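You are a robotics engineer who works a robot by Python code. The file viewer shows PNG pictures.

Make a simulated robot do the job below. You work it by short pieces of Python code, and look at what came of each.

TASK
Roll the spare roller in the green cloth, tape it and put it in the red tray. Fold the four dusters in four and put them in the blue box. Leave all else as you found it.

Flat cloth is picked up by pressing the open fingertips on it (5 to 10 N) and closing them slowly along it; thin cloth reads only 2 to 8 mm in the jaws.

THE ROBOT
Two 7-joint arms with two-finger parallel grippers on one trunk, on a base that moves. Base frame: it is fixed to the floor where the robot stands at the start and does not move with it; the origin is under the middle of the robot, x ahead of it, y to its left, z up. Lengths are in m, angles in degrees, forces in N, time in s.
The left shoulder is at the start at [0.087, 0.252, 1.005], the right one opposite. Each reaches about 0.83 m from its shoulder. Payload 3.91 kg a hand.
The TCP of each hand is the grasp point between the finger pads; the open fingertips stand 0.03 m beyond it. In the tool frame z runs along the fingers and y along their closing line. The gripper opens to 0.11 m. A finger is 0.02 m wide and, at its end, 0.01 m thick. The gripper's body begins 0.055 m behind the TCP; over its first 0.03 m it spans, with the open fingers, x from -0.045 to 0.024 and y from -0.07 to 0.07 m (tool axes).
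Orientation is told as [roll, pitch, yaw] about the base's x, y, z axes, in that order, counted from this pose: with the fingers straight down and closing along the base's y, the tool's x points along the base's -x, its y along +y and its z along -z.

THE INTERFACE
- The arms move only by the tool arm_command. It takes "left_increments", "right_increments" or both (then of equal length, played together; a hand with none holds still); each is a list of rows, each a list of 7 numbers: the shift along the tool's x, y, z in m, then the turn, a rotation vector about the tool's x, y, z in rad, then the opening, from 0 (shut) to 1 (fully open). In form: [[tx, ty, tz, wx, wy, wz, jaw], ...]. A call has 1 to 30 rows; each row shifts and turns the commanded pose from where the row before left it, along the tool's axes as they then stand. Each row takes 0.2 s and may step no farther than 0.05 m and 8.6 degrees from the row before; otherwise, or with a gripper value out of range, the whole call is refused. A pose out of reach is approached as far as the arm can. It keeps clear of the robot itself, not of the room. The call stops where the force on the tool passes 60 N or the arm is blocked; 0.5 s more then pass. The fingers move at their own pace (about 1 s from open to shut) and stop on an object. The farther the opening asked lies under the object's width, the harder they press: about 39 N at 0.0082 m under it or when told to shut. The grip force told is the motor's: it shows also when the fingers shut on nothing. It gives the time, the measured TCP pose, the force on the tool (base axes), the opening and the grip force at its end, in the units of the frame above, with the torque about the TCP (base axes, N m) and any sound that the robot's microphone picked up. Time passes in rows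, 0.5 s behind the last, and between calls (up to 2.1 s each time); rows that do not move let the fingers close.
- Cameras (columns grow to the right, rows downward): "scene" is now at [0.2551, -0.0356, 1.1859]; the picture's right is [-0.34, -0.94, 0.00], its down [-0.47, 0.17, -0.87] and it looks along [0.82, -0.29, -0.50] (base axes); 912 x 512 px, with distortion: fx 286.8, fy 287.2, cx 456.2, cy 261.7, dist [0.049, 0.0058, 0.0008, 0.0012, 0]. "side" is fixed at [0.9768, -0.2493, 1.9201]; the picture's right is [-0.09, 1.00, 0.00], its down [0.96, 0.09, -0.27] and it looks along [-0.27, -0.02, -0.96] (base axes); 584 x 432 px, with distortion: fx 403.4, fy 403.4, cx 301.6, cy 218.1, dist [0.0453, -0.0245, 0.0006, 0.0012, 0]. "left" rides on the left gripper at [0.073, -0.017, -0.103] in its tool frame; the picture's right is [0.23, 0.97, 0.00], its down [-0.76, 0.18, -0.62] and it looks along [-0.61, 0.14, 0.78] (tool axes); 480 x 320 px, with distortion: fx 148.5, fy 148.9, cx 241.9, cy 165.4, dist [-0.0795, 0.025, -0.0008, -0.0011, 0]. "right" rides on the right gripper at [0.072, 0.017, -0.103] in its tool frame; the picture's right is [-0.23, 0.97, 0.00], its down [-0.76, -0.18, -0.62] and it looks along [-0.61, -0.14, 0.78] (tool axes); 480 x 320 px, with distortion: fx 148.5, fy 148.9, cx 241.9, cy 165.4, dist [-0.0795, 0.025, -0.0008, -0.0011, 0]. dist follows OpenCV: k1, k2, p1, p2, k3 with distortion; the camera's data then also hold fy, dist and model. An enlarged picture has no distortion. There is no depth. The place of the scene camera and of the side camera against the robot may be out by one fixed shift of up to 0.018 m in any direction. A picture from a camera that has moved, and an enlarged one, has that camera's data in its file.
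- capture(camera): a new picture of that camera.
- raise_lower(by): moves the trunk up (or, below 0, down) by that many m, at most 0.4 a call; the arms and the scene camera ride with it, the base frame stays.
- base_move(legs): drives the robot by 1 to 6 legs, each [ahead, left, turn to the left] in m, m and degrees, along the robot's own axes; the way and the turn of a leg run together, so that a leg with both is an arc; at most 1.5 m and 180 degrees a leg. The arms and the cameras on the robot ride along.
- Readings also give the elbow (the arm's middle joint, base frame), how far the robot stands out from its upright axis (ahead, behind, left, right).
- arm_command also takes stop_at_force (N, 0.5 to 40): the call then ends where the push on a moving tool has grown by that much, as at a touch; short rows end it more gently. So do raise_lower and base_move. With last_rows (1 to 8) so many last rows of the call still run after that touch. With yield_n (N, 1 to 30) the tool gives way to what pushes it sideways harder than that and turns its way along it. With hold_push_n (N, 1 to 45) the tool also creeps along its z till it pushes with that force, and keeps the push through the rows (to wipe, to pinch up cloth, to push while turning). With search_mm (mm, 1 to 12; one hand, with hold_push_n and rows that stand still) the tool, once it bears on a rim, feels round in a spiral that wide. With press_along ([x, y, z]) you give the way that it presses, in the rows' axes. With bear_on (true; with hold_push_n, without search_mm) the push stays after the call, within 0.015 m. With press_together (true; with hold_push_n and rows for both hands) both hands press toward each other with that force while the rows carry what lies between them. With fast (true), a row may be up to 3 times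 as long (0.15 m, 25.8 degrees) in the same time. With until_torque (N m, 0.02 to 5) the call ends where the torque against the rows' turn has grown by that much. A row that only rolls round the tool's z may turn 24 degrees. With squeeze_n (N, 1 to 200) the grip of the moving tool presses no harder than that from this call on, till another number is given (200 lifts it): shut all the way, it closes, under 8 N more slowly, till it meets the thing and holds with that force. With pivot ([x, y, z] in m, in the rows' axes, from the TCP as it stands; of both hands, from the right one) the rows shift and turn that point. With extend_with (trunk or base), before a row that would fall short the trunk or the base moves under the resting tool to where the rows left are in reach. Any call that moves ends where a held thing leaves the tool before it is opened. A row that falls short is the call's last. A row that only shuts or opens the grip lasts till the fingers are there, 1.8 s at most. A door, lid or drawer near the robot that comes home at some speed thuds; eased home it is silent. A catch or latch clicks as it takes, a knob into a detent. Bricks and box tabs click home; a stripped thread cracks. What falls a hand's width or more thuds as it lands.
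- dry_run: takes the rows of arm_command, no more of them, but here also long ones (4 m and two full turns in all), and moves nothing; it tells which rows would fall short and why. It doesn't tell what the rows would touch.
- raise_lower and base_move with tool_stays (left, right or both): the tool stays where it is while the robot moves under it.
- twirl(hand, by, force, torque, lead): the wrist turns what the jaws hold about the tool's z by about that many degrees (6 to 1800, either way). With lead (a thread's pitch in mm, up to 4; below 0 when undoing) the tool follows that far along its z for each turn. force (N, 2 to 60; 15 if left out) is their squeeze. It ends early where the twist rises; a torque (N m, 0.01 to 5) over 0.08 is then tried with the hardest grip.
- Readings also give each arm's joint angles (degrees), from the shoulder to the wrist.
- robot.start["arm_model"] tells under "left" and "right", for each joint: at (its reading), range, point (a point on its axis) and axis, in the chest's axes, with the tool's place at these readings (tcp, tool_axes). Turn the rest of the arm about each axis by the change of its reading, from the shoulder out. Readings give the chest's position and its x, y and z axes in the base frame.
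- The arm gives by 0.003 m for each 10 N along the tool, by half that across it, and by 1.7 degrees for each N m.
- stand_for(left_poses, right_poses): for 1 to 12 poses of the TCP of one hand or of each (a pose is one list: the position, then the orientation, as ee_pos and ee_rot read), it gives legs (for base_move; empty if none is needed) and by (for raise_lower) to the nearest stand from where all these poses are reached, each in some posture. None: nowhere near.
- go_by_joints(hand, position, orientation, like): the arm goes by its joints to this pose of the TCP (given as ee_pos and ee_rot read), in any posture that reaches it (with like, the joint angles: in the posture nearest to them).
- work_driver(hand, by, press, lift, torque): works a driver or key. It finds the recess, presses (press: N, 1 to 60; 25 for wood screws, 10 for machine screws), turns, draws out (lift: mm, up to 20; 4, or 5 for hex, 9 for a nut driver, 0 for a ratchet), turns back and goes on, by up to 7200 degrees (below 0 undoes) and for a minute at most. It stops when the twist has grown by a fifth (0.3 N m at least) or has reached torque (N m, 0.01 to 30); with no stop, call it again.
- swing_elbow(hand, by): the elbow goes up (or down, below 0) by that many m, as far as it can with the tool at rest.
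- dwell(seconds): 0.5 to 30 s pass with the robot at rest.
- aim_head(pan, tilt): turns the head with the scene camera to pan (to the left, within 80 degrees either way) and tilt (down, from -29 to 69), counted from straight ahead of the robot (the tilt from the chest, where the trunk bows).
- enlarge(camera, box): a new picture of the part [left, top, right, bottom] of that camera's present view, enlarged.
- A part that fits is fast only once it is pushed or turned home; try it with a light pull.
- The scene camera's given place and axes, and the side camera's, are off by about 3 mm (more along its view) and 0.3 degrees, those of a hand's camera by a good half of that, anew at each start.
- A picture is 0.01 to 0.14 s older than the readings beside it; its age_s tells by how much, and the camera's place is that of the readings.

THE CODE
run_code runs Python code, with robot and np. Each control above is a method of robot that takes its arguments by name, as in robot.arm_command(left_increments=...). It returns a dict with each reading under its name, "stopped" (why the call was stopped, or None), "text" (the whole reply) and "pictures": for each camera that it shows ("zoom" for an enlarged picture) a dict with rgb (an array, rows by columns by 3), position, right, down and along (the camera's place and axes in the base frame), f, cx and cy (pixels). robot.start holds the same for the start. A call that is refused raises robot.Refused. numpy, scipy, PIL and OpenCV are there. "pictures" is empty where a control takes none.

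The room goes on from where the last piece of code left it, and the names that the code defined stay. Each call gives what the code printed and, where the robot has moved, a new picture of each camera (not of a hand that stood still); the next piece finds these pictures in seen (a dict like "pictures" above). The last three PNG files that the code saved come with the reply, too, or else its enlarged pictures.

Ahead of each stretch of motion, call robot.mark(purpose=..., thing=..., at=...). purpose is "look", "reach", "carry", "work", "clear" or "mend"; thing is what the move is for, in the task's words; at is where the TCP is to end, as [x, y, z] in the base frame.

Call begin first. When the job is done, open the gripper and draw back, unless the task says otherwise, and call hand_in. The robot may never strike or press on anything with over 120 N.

Request:
begin()

```text
The code runs in /workdir/runs/start0.
clock: 0.0
left_ee_pos: [0.4313, 0.0008, 1.143]
left_ee_rot: [0.0, -0.3, 0.1]
left_force: [0.0, 0.0, 0.0]
left_torque: [0.0, 0.0, 0.0]
left_finger_gap: 0.1101
left_grasp_force: 0.1
left_joint angles: [164.0, 8.8, -82.4, 77.4, -54.2, 109.1, -102.5]
left_elbow: [0.3448, 0.273, 1.2157]
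right_ee_pos: [0.3642, -0.3227, 1.0734]
right_ee_rot: [-0.2, 0.3, 0.2]
right_force: [0.0, 0.0, 0.0]
right_torque: [0.0, 0.0, 0.0]
right_finger_gap: 0.1101
right_grasp_force: 0.0
right_joint angles: [33.7, 128.3, 31.6, 116.9, 136.7, -94.0, 40.0]
right_elbow: [0.119, -0.5039, 1.2219]
trunk travel left (down, up): [-0.264, 0.25]
robot x, y, heading: [-0.0016, 0.0018, -0.3]
stands out: [0.48, 0.32, 0.34, 0.58]
chest position: [0.0706, -0.0001, 1.0163]
chest axes: [[0.8144, 0.0, -0.5803], [0.0, 1.0, 0.0], [0.5803, 0.0, 0.8144]]
head pan, tilt: [-19.6, 29.7]
at 0 s; pictures: scene, right, left, side
```

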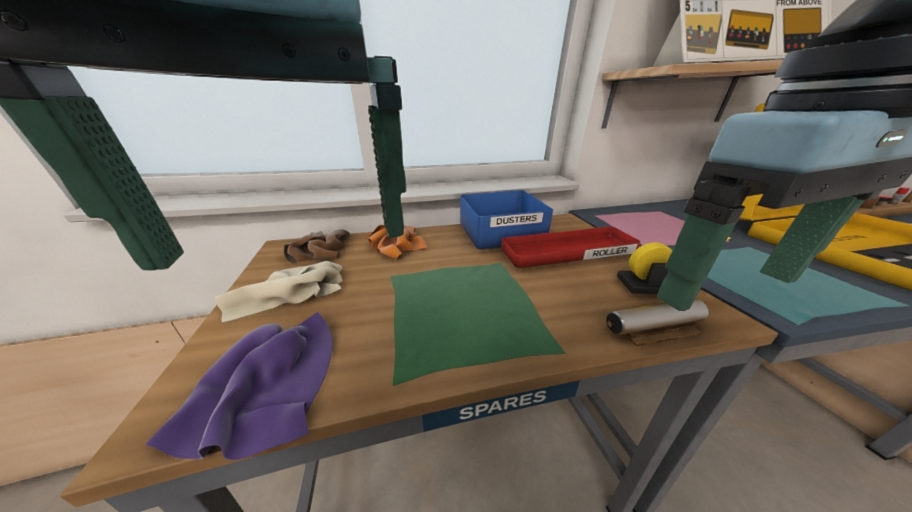

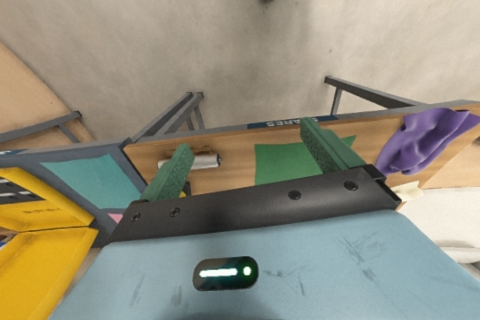

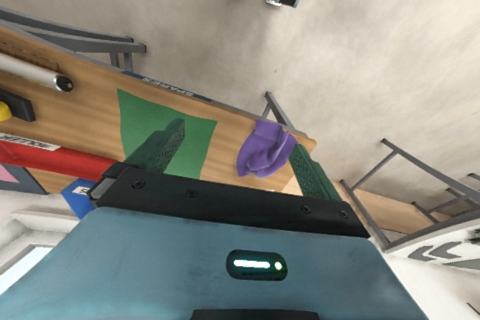

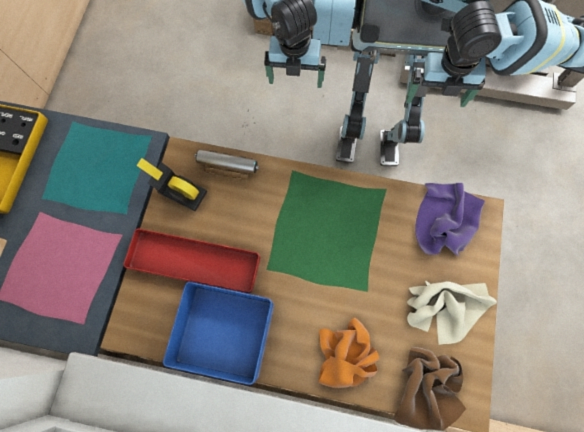

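```python
import json
print(robot.start.keys())
for k,v in robot.start.items():
    if k not in ('pictures','text'): print(k, v)
for c,p in robot.start['pictures'].items():
    print(c,{k:(v if k!='rgb' else v.shape) for k,v in p.items()})
from PIL import Image
def save(p,name):
    Image.fromarray(p['rgb'] if isinstance(p,dict) else p).save(name)
r=robot.enlarge(camera='side',box=[110,120,290,255]); z1=r['pictures']['zoom']; save(z1,'a.png')
print({k:(v if k!='rgb' else v.shape) for k,v in z1.items()})
r=robot.enlarge(camera='side',box=[250,150,530,432]); z2=r['pictures']['zoom']; save(z2,'b.png')
r=robot.enlarge(camera='scene',box=[560,200,780,370]); z3=r['pictures']['zoom']; save(z3,'c.png')
```

```text
dict_keys(['stopped', 'text', 'clock', 'left_ee_pos', 'left_ee_rot', 'left_force', 'left_torque', 'left_finger_gap', 'left_grasp_force', 'left_joint angles', 'left_elbow', 'right_ee_pos', 'right_ee_rot', 'right_force', 'right_torque', 'right_finger_gap', 'right_grasp_force', 'right_joint angles', 'right_elbow', 'trunk travel left (down, up)', 'robot x, y, heading', 'stands out', 'chest position', 'chest axes', 'head pan, tilt', 'pictures', 'arm_model'])
stopped None
clock 0.0
left_ee_pos [0.4313, 0.0008, 1.143]
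left_ee_rot [0.0, -0.3, 0.1]
left_force [0.0, 0.0, 0.0]
left_torque [0.0, 0.0, 0.0]
left_finger_gap 0.1101
left_grasp_force 0.1
left_joint angles [164.0, 8.8, -82.4, 77.4, -54.2, 109.1, -102.5]
left_elbow [0.3448, 0.273, 1.2157]
right_ee_pos [0.3642, -0.3227, 1.0734]
right_ee_rot [-0.2, 0.3, 0.2]
right_force [0.0, 0.0, 0.0]
right_torque [0.0, 0.0, 0.0]
right_finger_gap 0.1101
right_grasp_force 0.0
right_joint angles [33.7, 128.3, 31.6, 116.9, 136.7, -94.0, 40.0]
right_elbow [0.119, -0.5039, 1.2219]
trunk travel left (down, up) [-0.264, 0.25]
robot x, y, heading [-0.0016, 0.0018, -0.3]
stands out [0.48, 0.32, 0.34, 0.58]
chest position [0.0706, -0.0001, 1.0163]
chest axes [[0.8144, 0.0, -0.5803], [0.0, 1.0, 0.0], [0.5803, 0.0, 0.8144]]
head pan, tilt [-19.6, 29.7]
arm_model {'left': {'at': [164.0, 8.78, -82.4, 77.36, -54.19, 109.06, -102.52], 'range': [[-66.0, 170.0], [-23.0, 147.0], [-147.0, 147.0], [2.0, 144.0], [-164.0, 164.0], [-115.0, 115.0], [-172.0, 172.0]], 'point': [[0.02, 0.182, 0.0], [0.02, 0.252, 0.0], [0.0472, 0.2672, 0.0948], [0.1081, 0.2734, 0.3216], [0.1143, 0.1936, 0.3861], [0.1094, 0.0009, 0.4666], [0.1415, 0.0009, 0.422]], 'axis': [[0.0, -1.0, 0.0], [-0.9612, 0.0, 0.2757], [-0.2725, -0.1526, -0.95], [0.9584, -0.1307, -0.2539], [0.0238, 0.9225, -0.3853], [0.7916, 0.2181, 0.5709], [-0.5849, -0.0001, 0.8111]], 'slides': [False, False, False, False, False, False, False], 'tcp': [0.2205, 0.0009, 0.3125], 'tool_axes': [[-0.8111, -0.0013, -0.5849], [-0.0011, 1.0, -0.0006], [0.5849, 0.0001, -0.8111]]}, 'right': {'at': [33.68, 128.27, 31.64, 116.92, 136.73, -94.0, 40.04], 'range': [[-66.0, 170.0], [-23.0, 147.0], [-147.0, 147.0], [2.0, 144.0], [-164.0, 164.0], [-115.0, 115.0], [-172.0, 172.0]], 'point': [[0.02, -0.182, 0.0], [0.02, -0.252, 0.0], [-0.0143, -0.3304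, 0.0515], [-0.0799, -0.5035, 0.196], [-0.0252, -0.4567, 0.2693], [0.0967, -0.3219, 0.3724], [0.1284, -0.3222, 0.3274]], 'axis': [[0.0, -1.0, 0.0], [-0.8322, 0.0, -0.5545], [-0.3434, -0.7851, 0.5154], [-0.8072, 0.5272, 0.2653], [0.5835, 0.6451, 0.4933], [0.5268, -0.7629, 0.3747], [0.5759, -0.0039, -0.8175]], 'slides': [False, False, False, False, False, False, False], 'tcp': [0.2061, -0.3227, 0.217], 'tool_axes': [[-0.8175, -0.0041, -0.5759], [-0.0011, 1.0, -0.0055], [0.5759, -0.0039, -0.8175]]}}
scene {'position': array([ 0.2551, -0.0356,  1.1859]), 'right': array([-0.3358, -0.9419,  0.    ]), 'down': array([-0.4674,  0.1666, -0.8682]), 'along': array([ 0.8178, -0.2915, -0.4962]), 'f': 286.8, 'cx': 456.2, 'cy': 261.7, 'fy': 287.2, 'dist': array([0.049 , 0.0058, 0.0008, 0.0012, 0.    ]), 'model': 'radial', 'age_s': 0.033, 'rgb': (512, 912, 3)}
right {'position': array([ 0.2925, -0.3063,  1.1773]), 'right': array([ 0.2226,  0.9749, -0.0043]), 'down': array([ 0.7658, -0.1721,  0.6195]), 'along': array([ 0.6033, -0.1411, -0.7849]), 'f': 148.5, 'cx': 241.9, 'cy': 165.4, 'fy': 148.9, 'dist': array([-0.0795,  0.025 , -0.0008, -0.0011,  0.    ]), 'model': 'radial', 'age_s': 0.02, 'rgb': (320, 480, 3)}
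left {'position': array([ 0.3579, -0.0162,  1.2459]), 'right': array([-2.291e-01,  9.735e-01, -4.000e-04]), 'down': array([0.7579, 0.1786, 0.6275]), 'along': array([ 0.6109,  0.1434, -0.7786]), 'f': 148.5, 'cx': 241.9, 'cy': 165.4, 'fy': 148.9, 'dist': array([-0.0795,  0.025 , -0.0008, -0.0011,  0.    ]), 'model': 'radial', 'age_s': 0.031, 'rgb': (320, 480, 3)}
side {'position': array([ 0.9768, -0.2493,  1.9201]), 'right': array([-0.0906,  0.9959,  0.    ]), 'down': array([ 0.9577,  0.0871, -0.2743]), 'along': array([-0.2732, -0.0249, -0.9616]), 'f': 403.4, 'cx': 301.6, 'cy': 218.1, 'fy': 403.4, 'dist': array([ 0.0453, -0.0245,  0.0006,  0.0012,  0.    ]), 'model': 'radial', 'age_s': 0.047, 'rgb': (432, 584, 3)}
{'position': array([ 0.9768, -0.2493,  1.9201]), 'right': array([-0.0906,  0.9959,  0.    ]), 'down': array([ 0.9577,  0.0871, -0.2743]), 'along': array([-0.2732, -0.0249, -0.9616]), 'f': 1306.5, 'cx': 618.8, 'cy': 316.8, 'age_s': 0.047, 'rgb': (436, 584, 3)}
at 0 s; pictures: a.png, b.png, c.png
```

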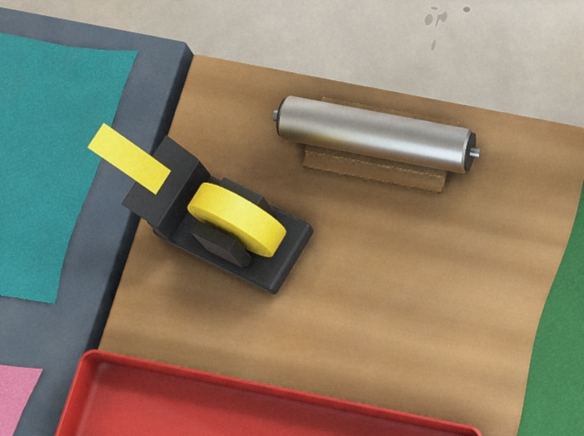

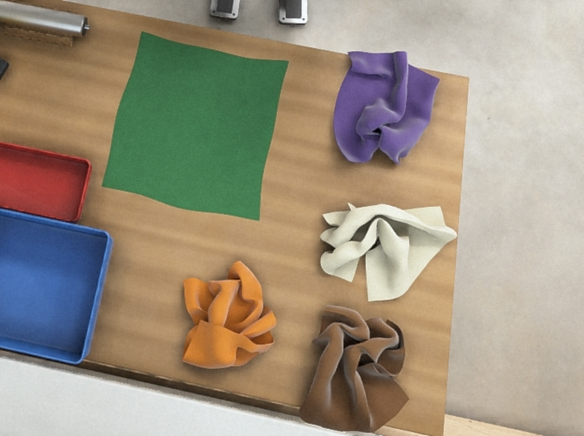

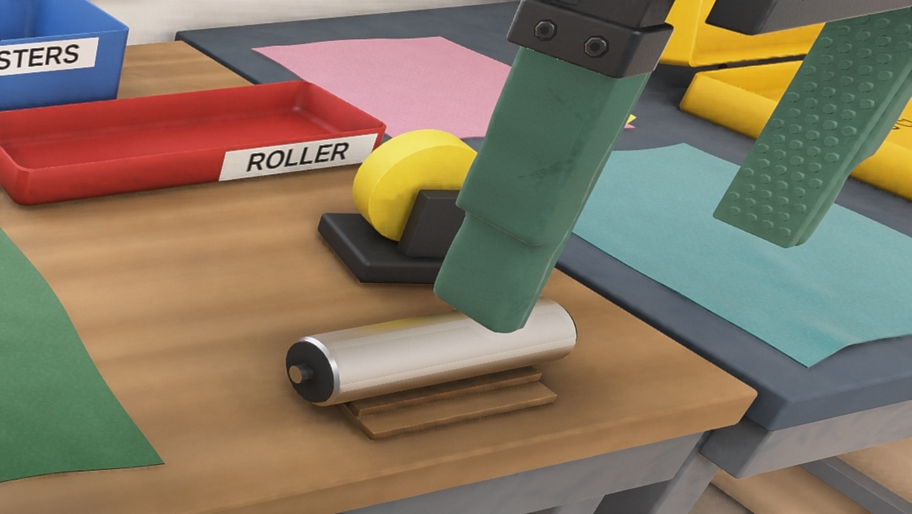

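```python
import cv2
from scipy.spatial.transform import Rotation as Rot
np.set_printoptions(precision=4,suppress=True,linewidth=160)
def Kmat(p): return np.array([[p['f'],0,p['cx']],[0,p.get('fy',p['f']),p['cy']],[0,0,1.]])
def ray(p,u,v):
    d=np.array(p.get('dist',np.zeros(5)),float)
    xy=cv2.undistortPointsIter(np.array([[[u,v]]],float),Kmat(p),d,None,None,(3,100,1e-9))[0,0]
    w=xy[0]*np.array(p['right'])+xy[1]*np.array(p['down'])+np.array(p['along'])
    return np.array(p['position']),w/np.linalg.norm(w)
def onz(p,u,v,z):
    o,w=ray(p,u,v); return o+w*(z-o[2])/w[2]
def proj(p,P):
    P=np.atleast_2d(np.array(P,float))-np.array(p['position'])
    C=np.stack([P@np.array(p['right']),P@np.array(p['down']),P@np.array(p['along'])],1)
    d=np.array(p.get('dist',np.zeros(5)),float)
    x=C[:,0]/C[:,2]; y=C[:,1]/C[:,2]; r2=x*x+y*y
    k=1+d[0]*r2+d[1]*r2*r2+d[4]*r2**3
    xd=x*k+2*d[2]*x*y+d[3]*(r2+2*x*x); yd=y*k+d[2]*(r2+2*y*y)+2*d[3]*x*y
    uv=np.stack([p['f']*xd+p['cx'],p.get('fy',p['f'])*yd+p['cy']],1)
    uv[C[:,2]<=0]=-1e4
    return uv
def tri(*obs):
    A=np.zeros((3,3));b=np.zeros(3);rs=[]
    for p,u,v in obs:
        o,w=ray(p,u,v);M=np.eye(3)-np.outer(w,w);A+=M;b+=M@o;rs.append((o,w))
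    X=np.linalg.solve(A,b)
    return X,[round(float(np.linalg.norm(np.cross(X-o,w))),4) for o,w in rs]
S0=robot.start['pictures']
def zoom(cam,box,name=None):
    p=robot.enlarge(camera=cam,box=[int(b) for b in box])['pictures']['zoom']
    if name: save(p,name)
    return p
for n,a,b in [('green nearL',(393,384),(386,189)),('green nearR',(565,353),(293,171)),('green farL',(391,276),(368,291)),('green farR',(501,264),(267,270)),('table nearL',(62,495),(504,199))]:
    print(n,tri((S0['scene'],*a),(S0['side'],*b)))
za=zoom('side',[130,145,220,215],'a.png')
zb=zoom('scene',[370,240,590,400],'b.png')
zc=zoom('side',[255,160,405,300],'c.png')
```

```text
green nearL (array([ 0.5535, -0.0423,  0.8157]), [0.0001, 0.0001])
green nearR (array([ 0.5196, -0.3186,  0.8147]), [0.0028, 0.0028])
green farL (array([ 0.8506, -0.0822,  0.8173]), [0.001, 0.001])
green farR (array([ 0.8188, -0.3592,  0.8135]), [0.0001, 0.0001])
table nearL (array([0.5526, 0.2936, 0.8112]), [0.0006, 0.0006])
at 0 s; pictures: a.png, b.png, c.png
```

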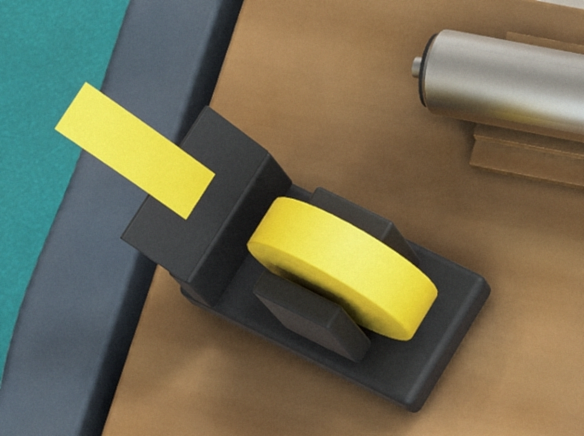

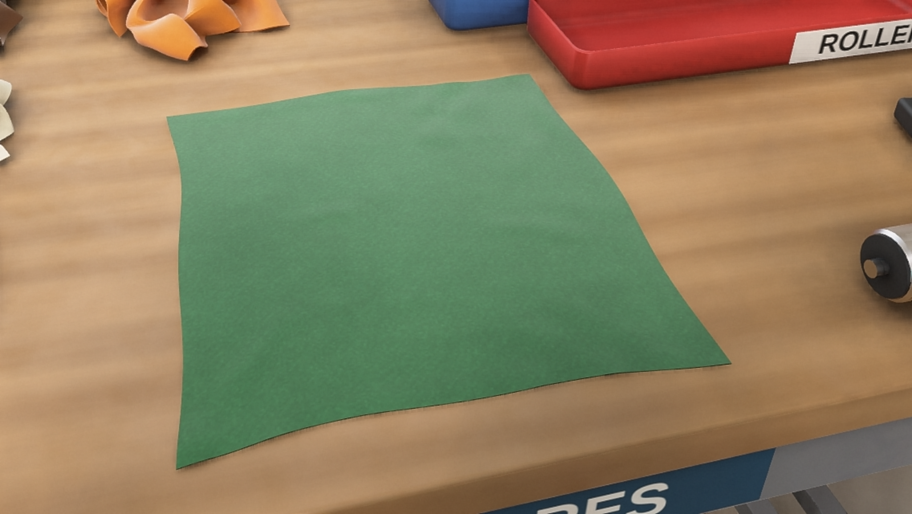

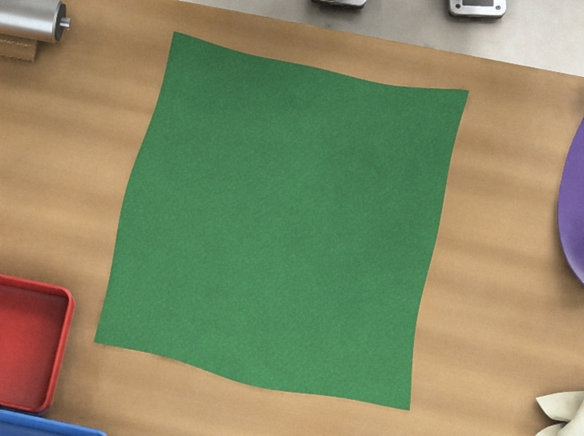

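```python
ZT=0.813
def ortho(p,xr,yr,z=None,res=0.001,grid=0.05,name=None):
    # image: up = +x, left = +y (as the robot sees it)
    z=ZT if z is None else z
    xs=np.arange(xr[1],xr[0],-res); ys=np.arange(yr[1],yr[0],-res)
    X,Y=np.meshgrid(xs,ys,indexing='ij')
    uv=proj(p,np.stack([X.ravel(),Y.ravel(),np.full(X.size,z)],1)).astype(np.float32)
    im=cv2.remap(p['rgb'],uv[:,0].reshape(X.shape),uv[:,1].reshape(X.shape),cv2.INTER_CUBIC)
    raw=im.copy()
    if grid:
        ov=im.copy()
        for x in np.arange(np.ceil(xr[0]/grid)*grid,xr[1],grid):
            r=int(round((xr[1]-x)/res)); cv2.line(ov,(0,r),(im.shape[1],r),(255,255,255),1)
        for y in np.arange(np.ceil(yr[0]/grid)*grid,yr[1],grid):
            c=int(round((yr[1]-y)/res)); cv2.line(ov,(c,0),(c,im.shape[0]),(255,255,255),1)
        im=cv2.addWeighted(ov,0.3,im,0.7,0)
        for x in np.arange(np.ceil(xr[0]/grid)*grid,xr[1],grid):
            r=int(round((xr[1]-x)/res)); cv2.putText(im,'%.2f'%x,(2,r-2),0,0.4,(0,0,0),3);cv2.putText(im,'%.2f'%x,(2,r-2),0,0.4,(255,255,255),1)
        for y in np.arange(np.ceil(yr[0]/grid)*grid,yr[1],grid):
            c=int(round((yr[1]-y)/res)); cv2.putText(im,'%.2f'%y,(c-16,12),0,0.4,(0,0,0),3);cv2.putText(im,'%.2f'%y,(c-16,12),0,0.4,(255,255,255),1)
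    if name: save(im,name)
    return raw if name is None else im
def boxfor(cam_p,xr,yr,z=None,pad=4):
    z=ZT if z is None else z
    uv=proj(cam_p,[[x,y,zz] for x in xr for y in yr for zz in (z,z+0.04)])
    H,W=cam_p['rgb'].shape[:2]
    return [max(0,uv[:,0].min()-pad),max(0,uv[:,1].min()-pad),min(W,uv[:,0].max()+pad),min(H,uv[:,1].max()+pad)]
zz=zoom('side',[80,110,530,432])
ortho(zz,(0.35,1.25),(-0.95,0.4),res=0.001,name='a.png');
zoom('side',[395,170,505,275],'b.png');zoom('side',[395,265,505,355],'c.png');
```

```text
at 0 s; pictures: a.png, b.png, c.png
```

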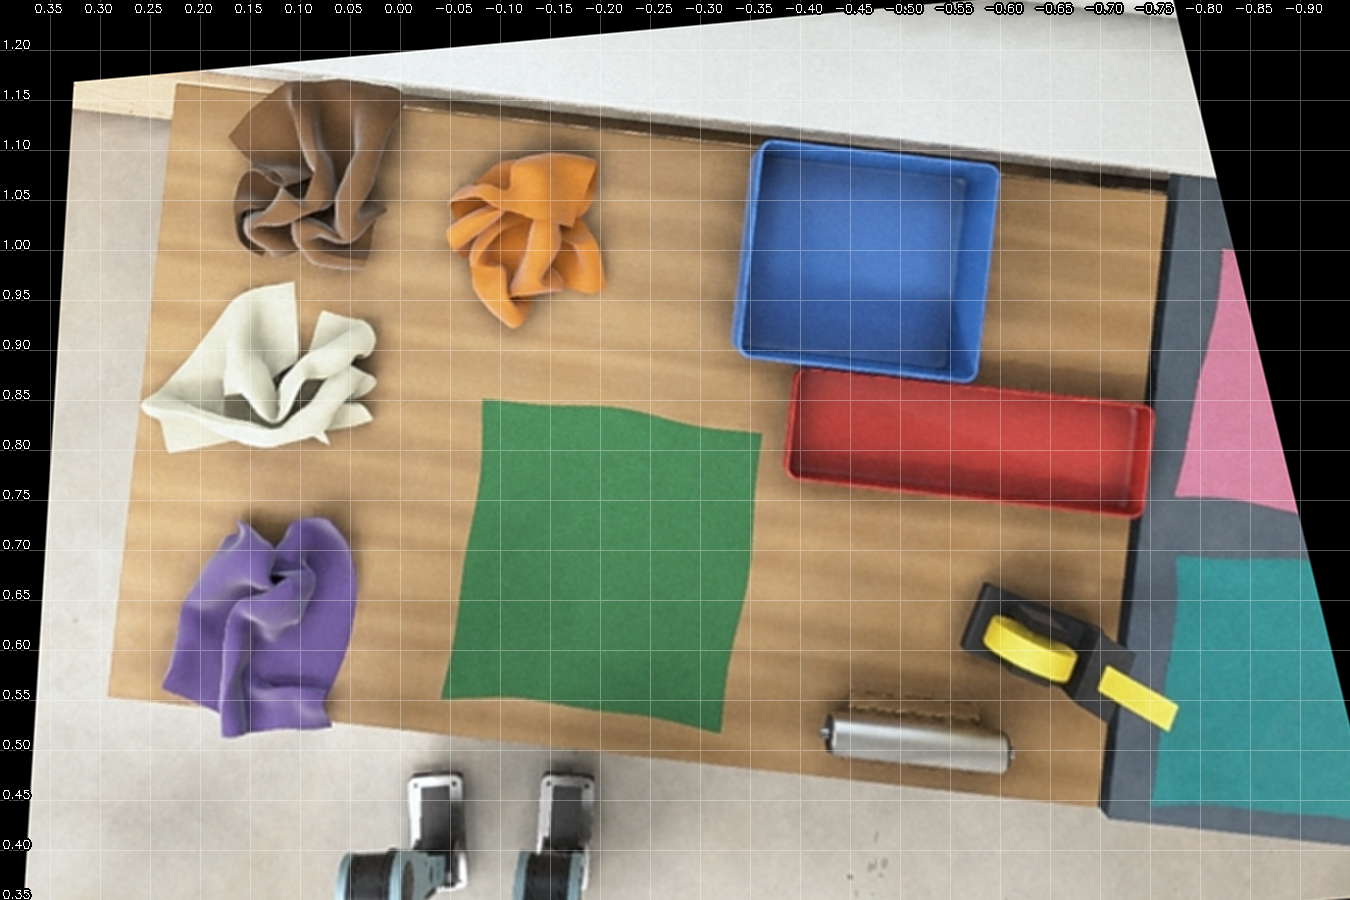

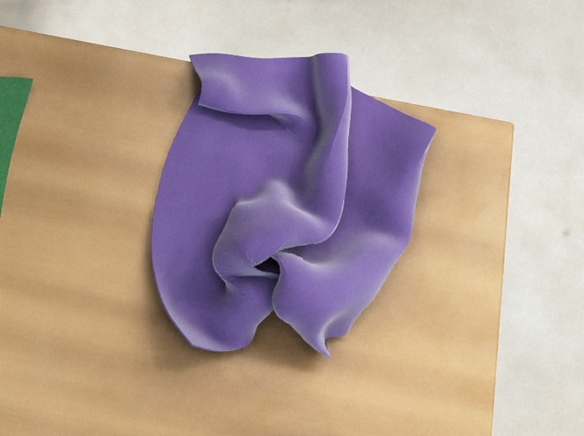

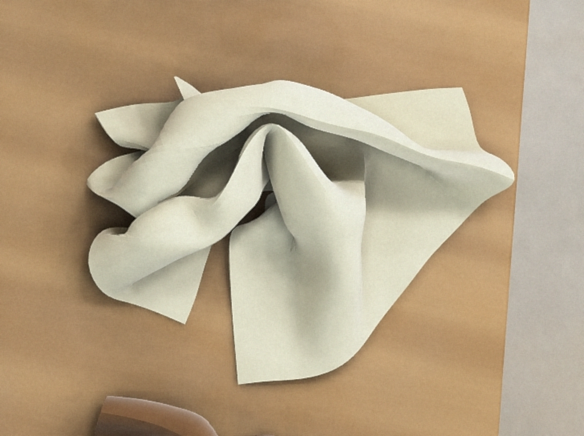

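```python
zoom('side',[230,0,584,200],'a.png');zoom('side',[300,305,400,400],'b.png');zoom('side',[380,335,490,432],'c.png');
for uv in [(345,160),(390,163),(345,120)]: print(onz(S0['side'],*uv,0.03))
for n,a,b in [('box nearL top',(476,216),(272,300)),('box nearR top',(552,210),(187,283)),('box farR',(521,190),(163,363)),('tray nearL top',(516,257),(259,255)),('tray nearR',(640,243),(136,230)),('tray farL',(501,239),(252,292))]:
    print(n,tri((S0['scene'],*a),(S0['side'],*b)))
print([m for m in dir(robot) if not m.startswith('_')])
```

```text
[ 0.1146 -0.1068  0.03  ]
[0.1109 0.1202 0.03  ]
[-0.111  -0.1211  0.03  ]
box nearL top (array([ 0.9063, -0.3257,  0.9173]), [0.0029, 0.0029])
box nearR top (array([ 0.8834, -0.5409,  0.9148]), [0.0013, 0.0013])
box farR (array([ 1.0721, -0.5595,  0.9192]), [0.0051, 0.0051])
tray nearL top (array([ 0.7858, -0.3811,  0.8473]), [0.0011, 0.0011])
tray nearR (array([ 0.7464, -0.7241,  0.8462]), [0.0003, 0.0003])
tray farL (array([ 0.8844, -0.3888,  0.8505]), [0.0008, 0.0008])
['Refused', 'start']
at 0 s; pictures: a.png, b.png, c.png
```

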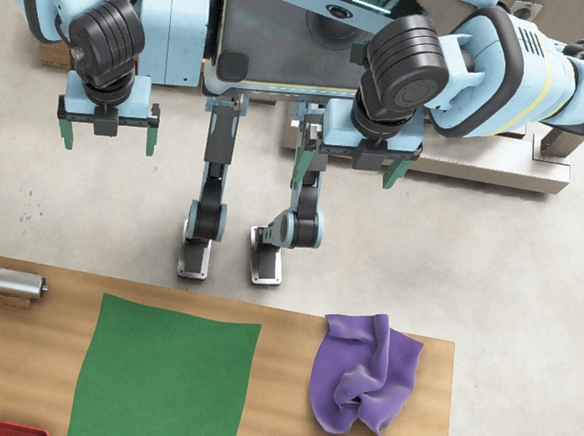

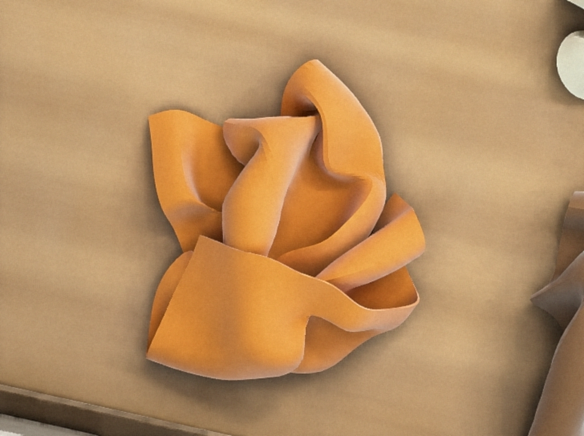

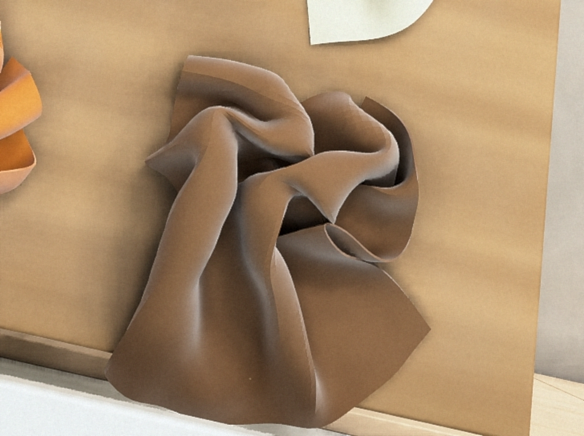

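```python
R0=np.diag([-1.,1.,-1.])
def rpy2R(r): return Rot.from_euler('xyz',r,degrees=True).as_matrix()@R0
def R2rpy(R): return Rot.from_matrix(R@R0).as_euler('xyz',degrees=True)
PSI=-6.3
RT=Rot.from_euler('z',PSI,degrees=True).as_matrix()
def B(a,l=None,z=None):   # table frame -> base
    v=np.array(a,float) if l is None else np.array([a,l,z],float)
    return RT@v
def Tb(p): return RT.T@np.array(p,float)
AM=robot.start['arm_model']
def fk(hand,q,full=False):
    m=AM[hand];R=np.eye(3);t=np.zeros(3);pts=[];axs=[]
    for i in range(7):
        p=np.array(m['point'][i]);a=np.array(m['axis'][i]);a=a/np.linalg.norm(a)
        pts.append(R@p+t);axs.append(R@a)
        Ri=Rot.from_rotvec(a*np.radians(q[i]-m['at'][i])).as_matrix()
        t=R@(p-Ri@p)+t;R=R@Ri
    P=R@np.array(m['tcp'])+t;Q=R@np.array(m['tool_axes']).T
    return (P,Q,np.array(pts),np.array(axs)) if full else (P,Q)
ST=dict(robot.start)
def chest(st=None):
    st=st or ST
    return np.array(st['chest position']),np.array(st['chest axes']).T
c,C=chest()
for h in('left','right'):
    P,Q=fk(h,ST[h+'_joint angles']);print(c+C@P,R2rpy(C@Q))
def ik(hand,P,R,q0,ch=None,it=60):
    c,C=ch or chest()
    Pt=C.T@(np.array(P)-c);Rt=C.T@R;q=np.array(q0,float);rg=np.array(AM[hand]['range'])
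    for k in range(it):
        p,Q,pts,axs=fk(hand,q,True)
        e=np.r_[Pt-p,0.3*Rot.from_matrix(Rt@Q.T).as_rotvec()]
        if np.linalg.norm(e)<2e-4: break
        J=np.vstack([np.cross(axs,p-pts).T,0.3*axs.T])
        for rep in range(3):
            dq=np.degrees(J.T@np.linalg.solve(J@J.T+1e-4*np.eye(6),e))
            bad=((q<=rg[:,0]+1.01)&(dq<0))|((q>=rg[:,1]-1.01)&(dq>0))
            if not bad.any(): break
            J[:,bad]=0
        dq*=min(1,20/np.abs(dq).max())
        q=np.clip(q+dq,rg[:,0]+1,rg[:,1]-1)
    return q,np.linalg.norm(e),c+C@pts[3]
def pose6(a,l,z,rpy): return list(B(a,l,z))+list(R2rpy(RT@rpy2R(rpy)))
L=[pose6(0.56,-0.04,0.843,[0,0,0]),pose6(0.85,-0.04,0.843,[0,0,0]),pose6(1.0,0.2,0.843,[0,0,0]),pose6(0.7,0.0,1.2,[0,-45,0])]
Rr=[pose6(0.58,-0.45,0.86,[0,0,90]),pose6(0.56,-0.2,0.843,[0,0,0]),pose6(0.87,-0.46,0.87,[0,0,90]),pose6(1.0,-0.33,0.87,[0,-15,0]),pose6(0.7,-0.25,1.2,[0,-45,0])]
r=robot.stand_for(left_poses=L,right_poses=Rr);print(r['text'])
r=robot.stand_for(left_poses=L[:2],right_poses=Rr[:3]);print(r['text'])
```

```text
[0.4315 0.001  1.1428] [ 0.0608 -0.3302  0.0812]
[ 0.3645 -0.323   1.0735] [-0.2645  0.2907  0.2343]
legs: None
by: None
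legs: [[0.375, -0.15, 0.0], [0.0, 0.0, -15.0]]
by: 0.2
at 0 s; pictures: scene, side
```

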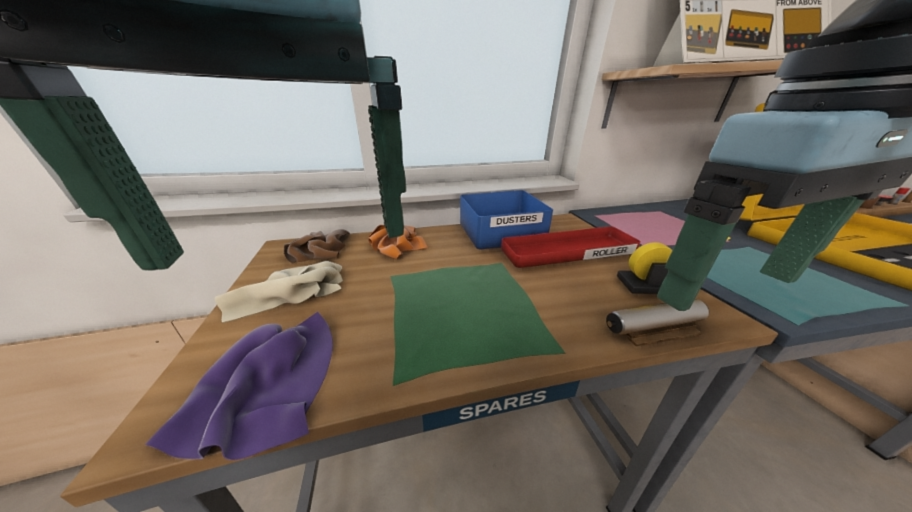

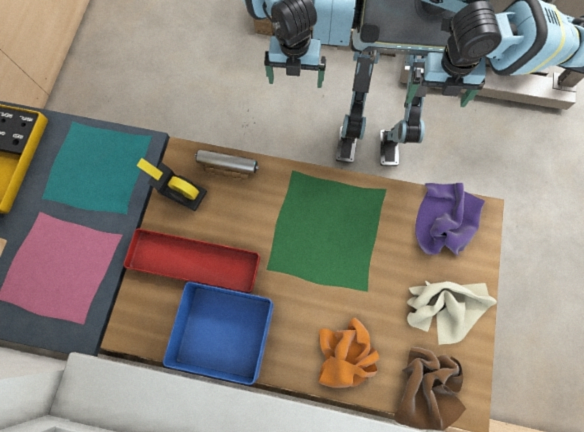

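```python
def upd(r,show=True):
    for k,v in r.items():
        if k not in('pictures','text'): ST[k]=v
    if show: status(r)
    return r
def status(r=None):
    r=r or ST
    s='t=%.1f stopped=%s'%(ST['clock'],r.get('stopped'))
    for h in('left','right'):
        s+='\n %s T%s rpyT%s F%s gap %.4f grip %.0f q%s'%(h[0].upper(),Tb(ST[h+'_ee_pos']),np.round(R2rpy(RT.T@rpy2R(ST[h+'_ee_rot'])),1),np.array(ST[h+'_force']),ST[h+'_finger_gap'],ST[h+'_grasp_force'],np.round(ST[h+'_joint angles']).astype(int))
    print(s)
robot.mark(purpose='reach',thing='spare roller',at=[0.53,-0.51,0.86])
r=upd(robot.raise_lower(by=0.16));print(r['text'])
```

```text
t=2.5 stopped=None
 L T[0.429  0.0483 1.302 ] rpyT[-0.1 -0.2  6.4] F[-0.3 -0.1  0.1] gap 0.1101 grip 0 q[ 147    6  -76   70  -63  115 -105]
 R T[ 0.3978 -0.2808  1.2326] rpyT[-0.1  0.4  6.6] F[ 0.  -0.1  0.2] gap 0.1101 grip 0 q[ 19 133  30 112 137 -91  36]
clock: 2.5
left_ee_pos: [0.4317, 0.0009, 1.302]
left_ee_rot: [-0.1, -0.2, 0.1]
left_force: [-0.3, -0.1, 0.1]
left_torque: [0.01, -0.04, 0.01]
left_finger_gap: 0.1101
left_grasp_force: 0.0
left_joint angles: [146.8, 6.0, -75.9, 70.5, -62.6, 114.9, -105.0]
left_elbow: [0.3339, 0.258, 1.35]
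right_ee_pos: [0.3646, -0.3228, 1.2326]
right_ee_rot: [-0.1, 0.4, 0.3]
right_force: [0.0, -0.1, 0.2]
right_torque: [0.01, 0.01, 0.0]
right_finger_gap: 0.1101
right_grasp_force: 0.2
right_joint angles: [18.6, 132.6, 30.2, 111.8, 137.1, -91.2, 35.8]
right_elbow: [0.1059, -0.4872, 1.3959]
trunk travel left (down, up): [-0.424, 0.09]
robot x, y, heading: [-0.0015, 0.0018, -0.3]
stands out: [0.48, 0.28, 0.33, 0.57]
chest position: [0.0389, 0.0, 1.1712]
chest axes: [[0.9125, 0.0001, -0.4092], [0.0, 1.0, 0.0001], [0.4092, 0.0, 0.9125]]
head pan, tilt: [-19.6, 29.8]
at 2 s; pictures: scene, right, left, side
```

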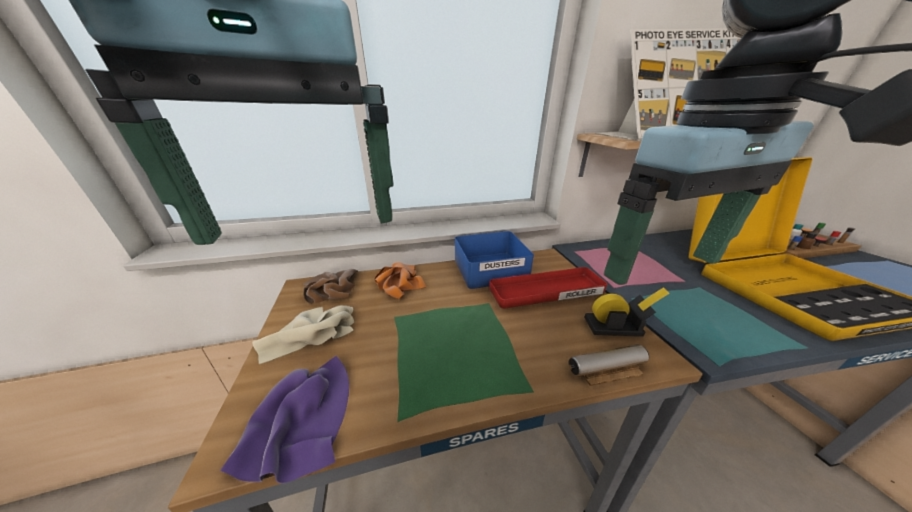

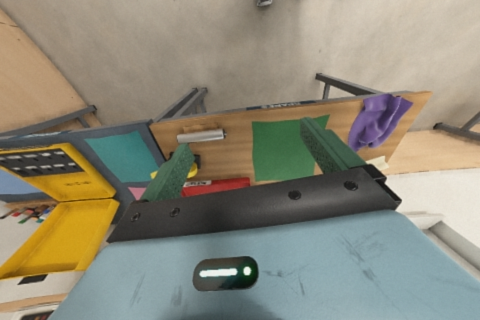

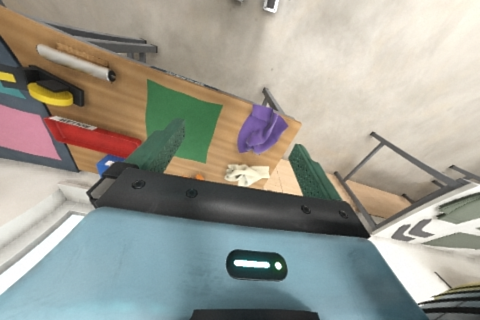

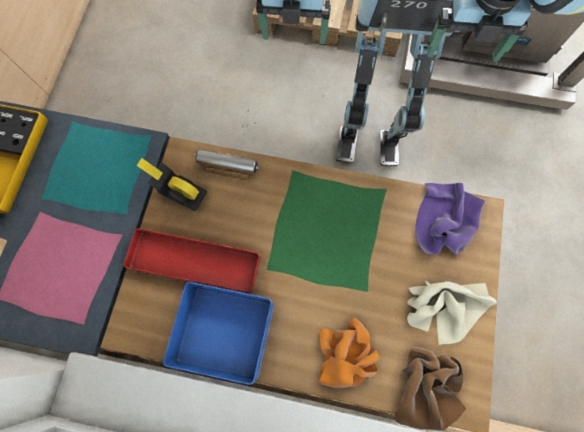

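```python
S1=dict(seen)
zs=zoom('scene',[560,275,712,361],'a.png')
zr=zoom('scene',[545,325,697,411],'b.png')
zr2=zoom('side',[180,130,277,202],'c.png')
print({k:v for k,v in zs.items() if k!='rgb'})
```

```text
{'position': array([ 0.202 , -0.0357,  1.3555]), 'right': array([-0.3358, -0.9419,  0.    ]), 'down': array([-0.4675,  0.1667, -0.8681]), 'along': array([ 0.8177, -0.2915, -0.4964]), 'f': 1731.0, 'cx': -593.4, 'cy': -76.2, 'age_s': 0.034}
at 2 s; pictures: a.png, b.png, c.png
```

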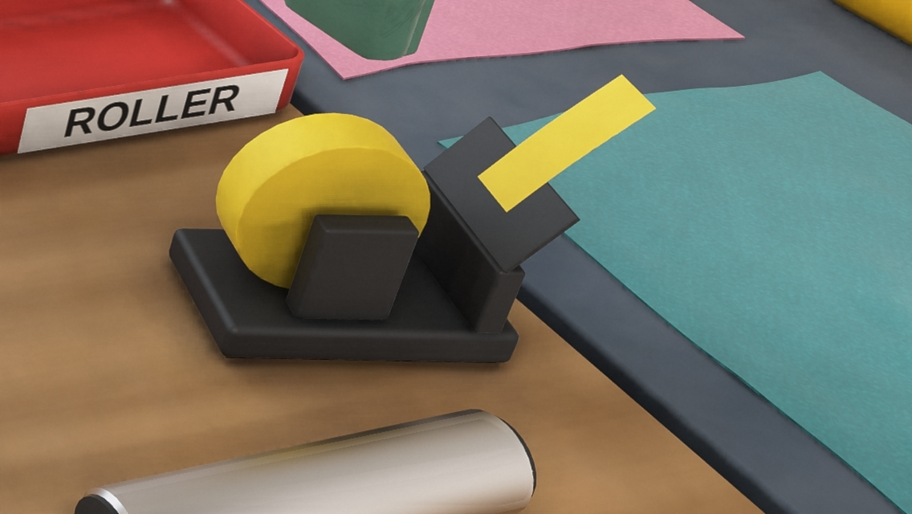

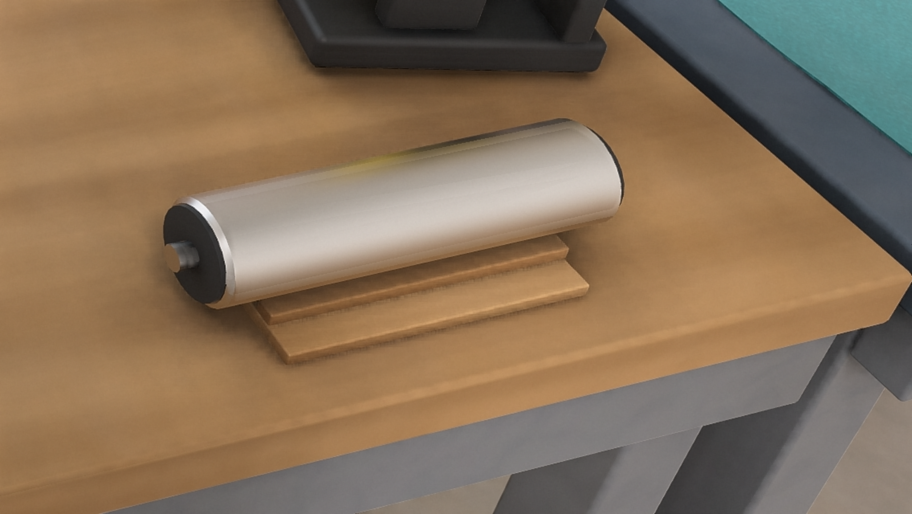

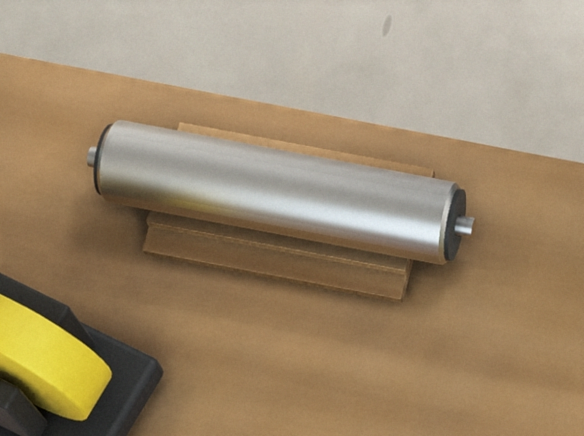

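```python
tp={}
for n,a,b in [('tip far',(622,74),(55,129)),('tip near',(656,108),(86,82)),('root far',(478,177),(188,219)),('root near',(507,212),(215,175)),('plate hi far',(490,117),(121,238)),('plate hi near',(579,219),(208,105)),('plate lo near',(502,270),(270,152)),('plate lo far',(424,170),(187,283))]:
    X,e=tri((zs,*a),(za,*b));tp[n]=X;print(n,X,Tb(X),e)
tip=(tp['tip far']+tp['tip near'])/2;root=(tp['root far']+tp['root near'])/2
d=Tb(tip-root);print('len',np.linalg.norm(d),'az',np.degrees(np.arctan2(d[1],d[0])),'el',np.degrees(np.arcsin(d[2]/np.linalg.norm(d))),'w',np.linalg.norm(tp['tip far']-tp['tip near']))
X,e=tri((zr,172,259),(zr2,472,226));print('stub L',X,Tb(X),e)
print('stub R',Tb(onz(zr2,89,156,X[2])))
for uv in [(120,121),(107,197),(455,182),(443,263)]: print(Tb(onz(zr2,*uv,X[2])))
print('cradle',Tb(tri((zr,288,358),(zr2,435,170))[0]),Tb(tri((zr,588,286),(zr2,180,123))[0]))
def chest_at(a,l,yaw=0):
    c0=np.array([0.0404,-0.0018,1.1712]);t=np.radians(24.15)
    Rz=Rot.from_euler('z',PSI+yaw,degrees=True).as_matrix()
    return B(a,l,0)+Rz@c0, Rz@Rot.from_euler('y',t).as_matrix()
rng=np.random.default_rng(0)
def ikbest(hand,P,R,ch=None,n=12,q0=None):
    rg=np.array(AM[hand]['range']);out=[]
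    for k in range(n):
        s=(q0 if q0 is not None else ST[hand+'_joint angles']) if k==0 else rng.uniform(rg[:,0],rg[:,1])
        q,e,el=ik(hand,P,R,s,ch)
        if e<2e-3: out.append((round(float(np.min(np.minimum(q-rg[:,0],rg[:,1]-q))),0),np.round(q).astype(int),Tb(el),k))
    return out
for (a,l) in [(0.28,-0.15),(0.34,-0.15)]:
    ch=chest_at(a,l);print('stand',a,l)
    for h,p in [('left',(0.56,-0.04,0.843,[0,0,0])),('left',(0.85,-0.04,0.843,[0,0,0])),('left',(0.95,0.2,0.843,[0,0,0])),('left',(1.0,0.2,0.843,[0,-20,0])),('left',(0.7,0.0,1.2,[0,-30,0])),('right',(0.58,-0.45,0.86,[0,0,90])),('right',(0.58,-0.45,0.86,[0,0,-90])),('right',(0.68,-0.124,0.86,[0,0,90])),('right',(0.68,-0.124,0.86,[0,0,-90])),('right',(0.87,-0.46,0.87,[0,0,90])),('right',(0.87,-0.46,0.87,[0,0,-90])),('right',(1.0,-0.33,0.87,[0,-15,0])),('right',(1.0,-0.33,0.87,[0,-30,0]))]:
        o=ikbest(h,B(*p[:3]),RT@rpy2R(p[3]),ch,n=6)
        print(h,p,len(o),o[0] if o else None)
```

```text
tip far [ 0.595  -0.7162  0.9404] [ 0.67   -0.6466  0.9404] [0.0005, 0.0005]
tip near [ 0.5727 -0.7076  0.9403] [ 0.6469 -0.6404  0.9403] [0.0004, 0.0004]
root far [ 0.6103 -0.6758  0.8855] [ 0.6808 -0.6048  0.8855] [0.0006, 0.0006]
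root near [ 0.5886 -0.6681  0.8849] [ 0.6583 -0.5995  0.8849] [0.0006, 0.0006]
plate hi far [ 0.6274 -0.6961  0.901 ] [ 0.7    -0.6231  0.901 ] [0.0001, 0.0001]
plate hi near [ 0.5623 -0.6707  0.9008] [ 0.6325 -0.605   0.9008] [0.0005, 0.0005]
plate lo near [ 0.5708 -0.6505  0.8727] [ 0.6388 -0.584   0.8727] [0.0006, 0.0006]
plate lo far [ 0.635  -0.6767  0.871 ] [ 0.7054 -0.6029  0.871 ] [0.0007, 0.0007]
len 0.06983192525604012 az -104.99363335937112 el 52.135210037112124 w 0.023967098536553964
stub L [ 0.5301 -0.4151  0.8417] [ 0.5724 -0.3544  0.8417] [0.0003, 0.0003]
stub R [ 0.5739 -0.5432  0.8417]
[ 0.5531 -0.5335  0.8417]
[ 0.5928 -0.529   0.8417]
[ 0.552  -0.3673  0.8417]
[ 0.5938 -0.3633  0.8417]
cradle [ 0.5386 -0.3837  0.8206] [ 0.5396 -0.5122  0.8217]
stand 0.28 -0.15
left (0.56, -0.04, 0.843, [0, 0, 0]) 1 (7.0, array([ 105,   32, -111,  137, -114,   79,  -71]), array([0.6308, 0.2517, 1.105 ]), 0)
left (0.85, -0.04, 0.843, [0, 0, 0]) 3 (38.0, array([ 104,   21,  -97,   75,  -96,   77, -125]), array([0.6553, 0.1889, 1.1035]), 0)
left (0.95, 0.2, 0.843, [0, 0, 0]) 2 (29.0, array([ 107,   23, -107,   31,  104,  -74,    7]), array([0.6516, 0.2056, 1.1121]), 4)
left (1.0, 0.2, 0.843, [0, -20, 0]) 4 (6.0, array([ 101,   29,  -89,   41,  -98,   58, -166]), array([0.6363, 0.2342, 1.0916]), 0)
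code5:41: RuntimeWarning: divide by zero encountered in scalar divide
  dq*=min(1,20/np.abs(dq).max())
left (0.7, 0.0, 1.2, [0, -30, 0]) 3 (16.0, array([141,  41, -79, 125, -86,  99, -96]), array([0.575 , 0.2985, 1.2914]), 0)
right (0.58, -0.45, 0.86, [0, 0, 90]) 4 (3.0, array([-31, 124,  20, 141,  70, -51, -10]), array([ 0.5137, -0.6743,  1.2513]), 0)
right (0.58, -0.45, 0.86, [0, 0, -90]) 4 (1.0, array([-30, 125,  19, 141,  70, -50, 171]), array([ 0.5166, -0.6708,  1.2563]), 0)
right (0.68, -0.124, 0.86, [0, 0, 90]) 1 (13.0, array([ 136,   -7, -134,  101,  111,  -43,   -1]), array([ 0.6498, -0.341 ,  1.2674]), 2)
right (0.68, -0.124, 0.86, [0, 0, -90]) 3 (31.0, array([ 108,    8, -103,  101,  -98,   77,    4]), array([ 0.6697, -0.424 ,  1.1227]), 2)
right (0.87, -0.46, 0.87, [0, 0, 90]) 5 (1.0, array([-53, 146,  46,  75, 113, -59, -60]), array([ 0.6238, -0.572 ,  1.2086]), 0)
right (0.87, -0.46, 0.87, [0, 0, -90]) 6 (1.0, array([-53, 146,  46,  75, 113, -59, 120]), array([ 0.6237, -0.572 ,  1.2087]), 0)
right (1.0, -0.33, 0.87, [0, -15, 0]) 3 (1.0, array([ 93, -21,  51,  37, 129,  76, 171]), array([ 0.6431, -0.3073,  1.0649]), 1)
right (1.0, -0.33, 0.87, [0, -30, 0]) 3 (11.0, array([ 73, -12,   7,  60, -14, -77,   0]), array([ 0.6033, -0.3375,  0.9701]), 1)
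stand 0.34 -0.15
left (0.56, -0.04, 0.843, [0, 0, 0]) 0 None
left (0.85, -0.04, 0.843, [0, 0, 0]) 2 (38.0, array([ 105,   26,  -99,   91,  -99,   77, -113]), array([0.7046, 0.2221, 1.1068]), 0)
left (0.95, 0.2, 0.843, [0, 0, 0]) 4 (16.0, array([ 102,   41,  -92,   64,  -94,   77, -156]), array([0.6646, 0.2938, 1.1045]), 0)
left (1.0, 0.2, 0.843, [0, -20, 0]) 4 (22.0, array([ 101,   43,  -93,   68, -105,   58, -150]), array([0.6558, 0.3046, 1.1017]), 0)
left (0.7, 0.0, 1.2, [0, -30, 0]) 5 (10.0, array([145,  42, -75, 134, -79, 100, -87]), array([0.6241, 0.3022, 1.3045]), 0)
right (0.58, -0.45, 0.86, [0, 0, 90]) 0 None
right (0.58, -0.45, 0.86, [0, 0, -90]) 0 None
right (0.68, -0.124, 0.86, [0, 0, 90]) 0 None
right (0.68, -0.124, 0.86, [0, 0, -90]) 0 None
right (0.87, -0.46, 0.87, [0, 0, 90]) 3 (7.0, array([-46, 140,  40,  93, 107, -54, -50]), array([ 0.6584, -0.6014,  1.2347]), 0)
right (0.87, -0.46, 0.87, [0, 0, -90]) 4 (1.0, array([-41, 146,  30,  93, 116, -47, 127]), array([ 0.6668, -0.5776,  1.2606]), 0)
right (1.0, -0.33, 0.87, [0, -15, 0]) 2 (8.0, array([ 71, -15,  10,  67, -18, -97,  -3]), array([ 0.6552, -0.3218,  0.9653]), 3)
right (1.0, -0.33, 0.87, [0, -30, 0]) 3 (10.0, array([  72,   19,  -42,   81, -154,   83, -145]), array([ 0.6517, -0.4916,  0.9633]), 2)
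at 2 s; pictures: none, as the robot has not moved
```

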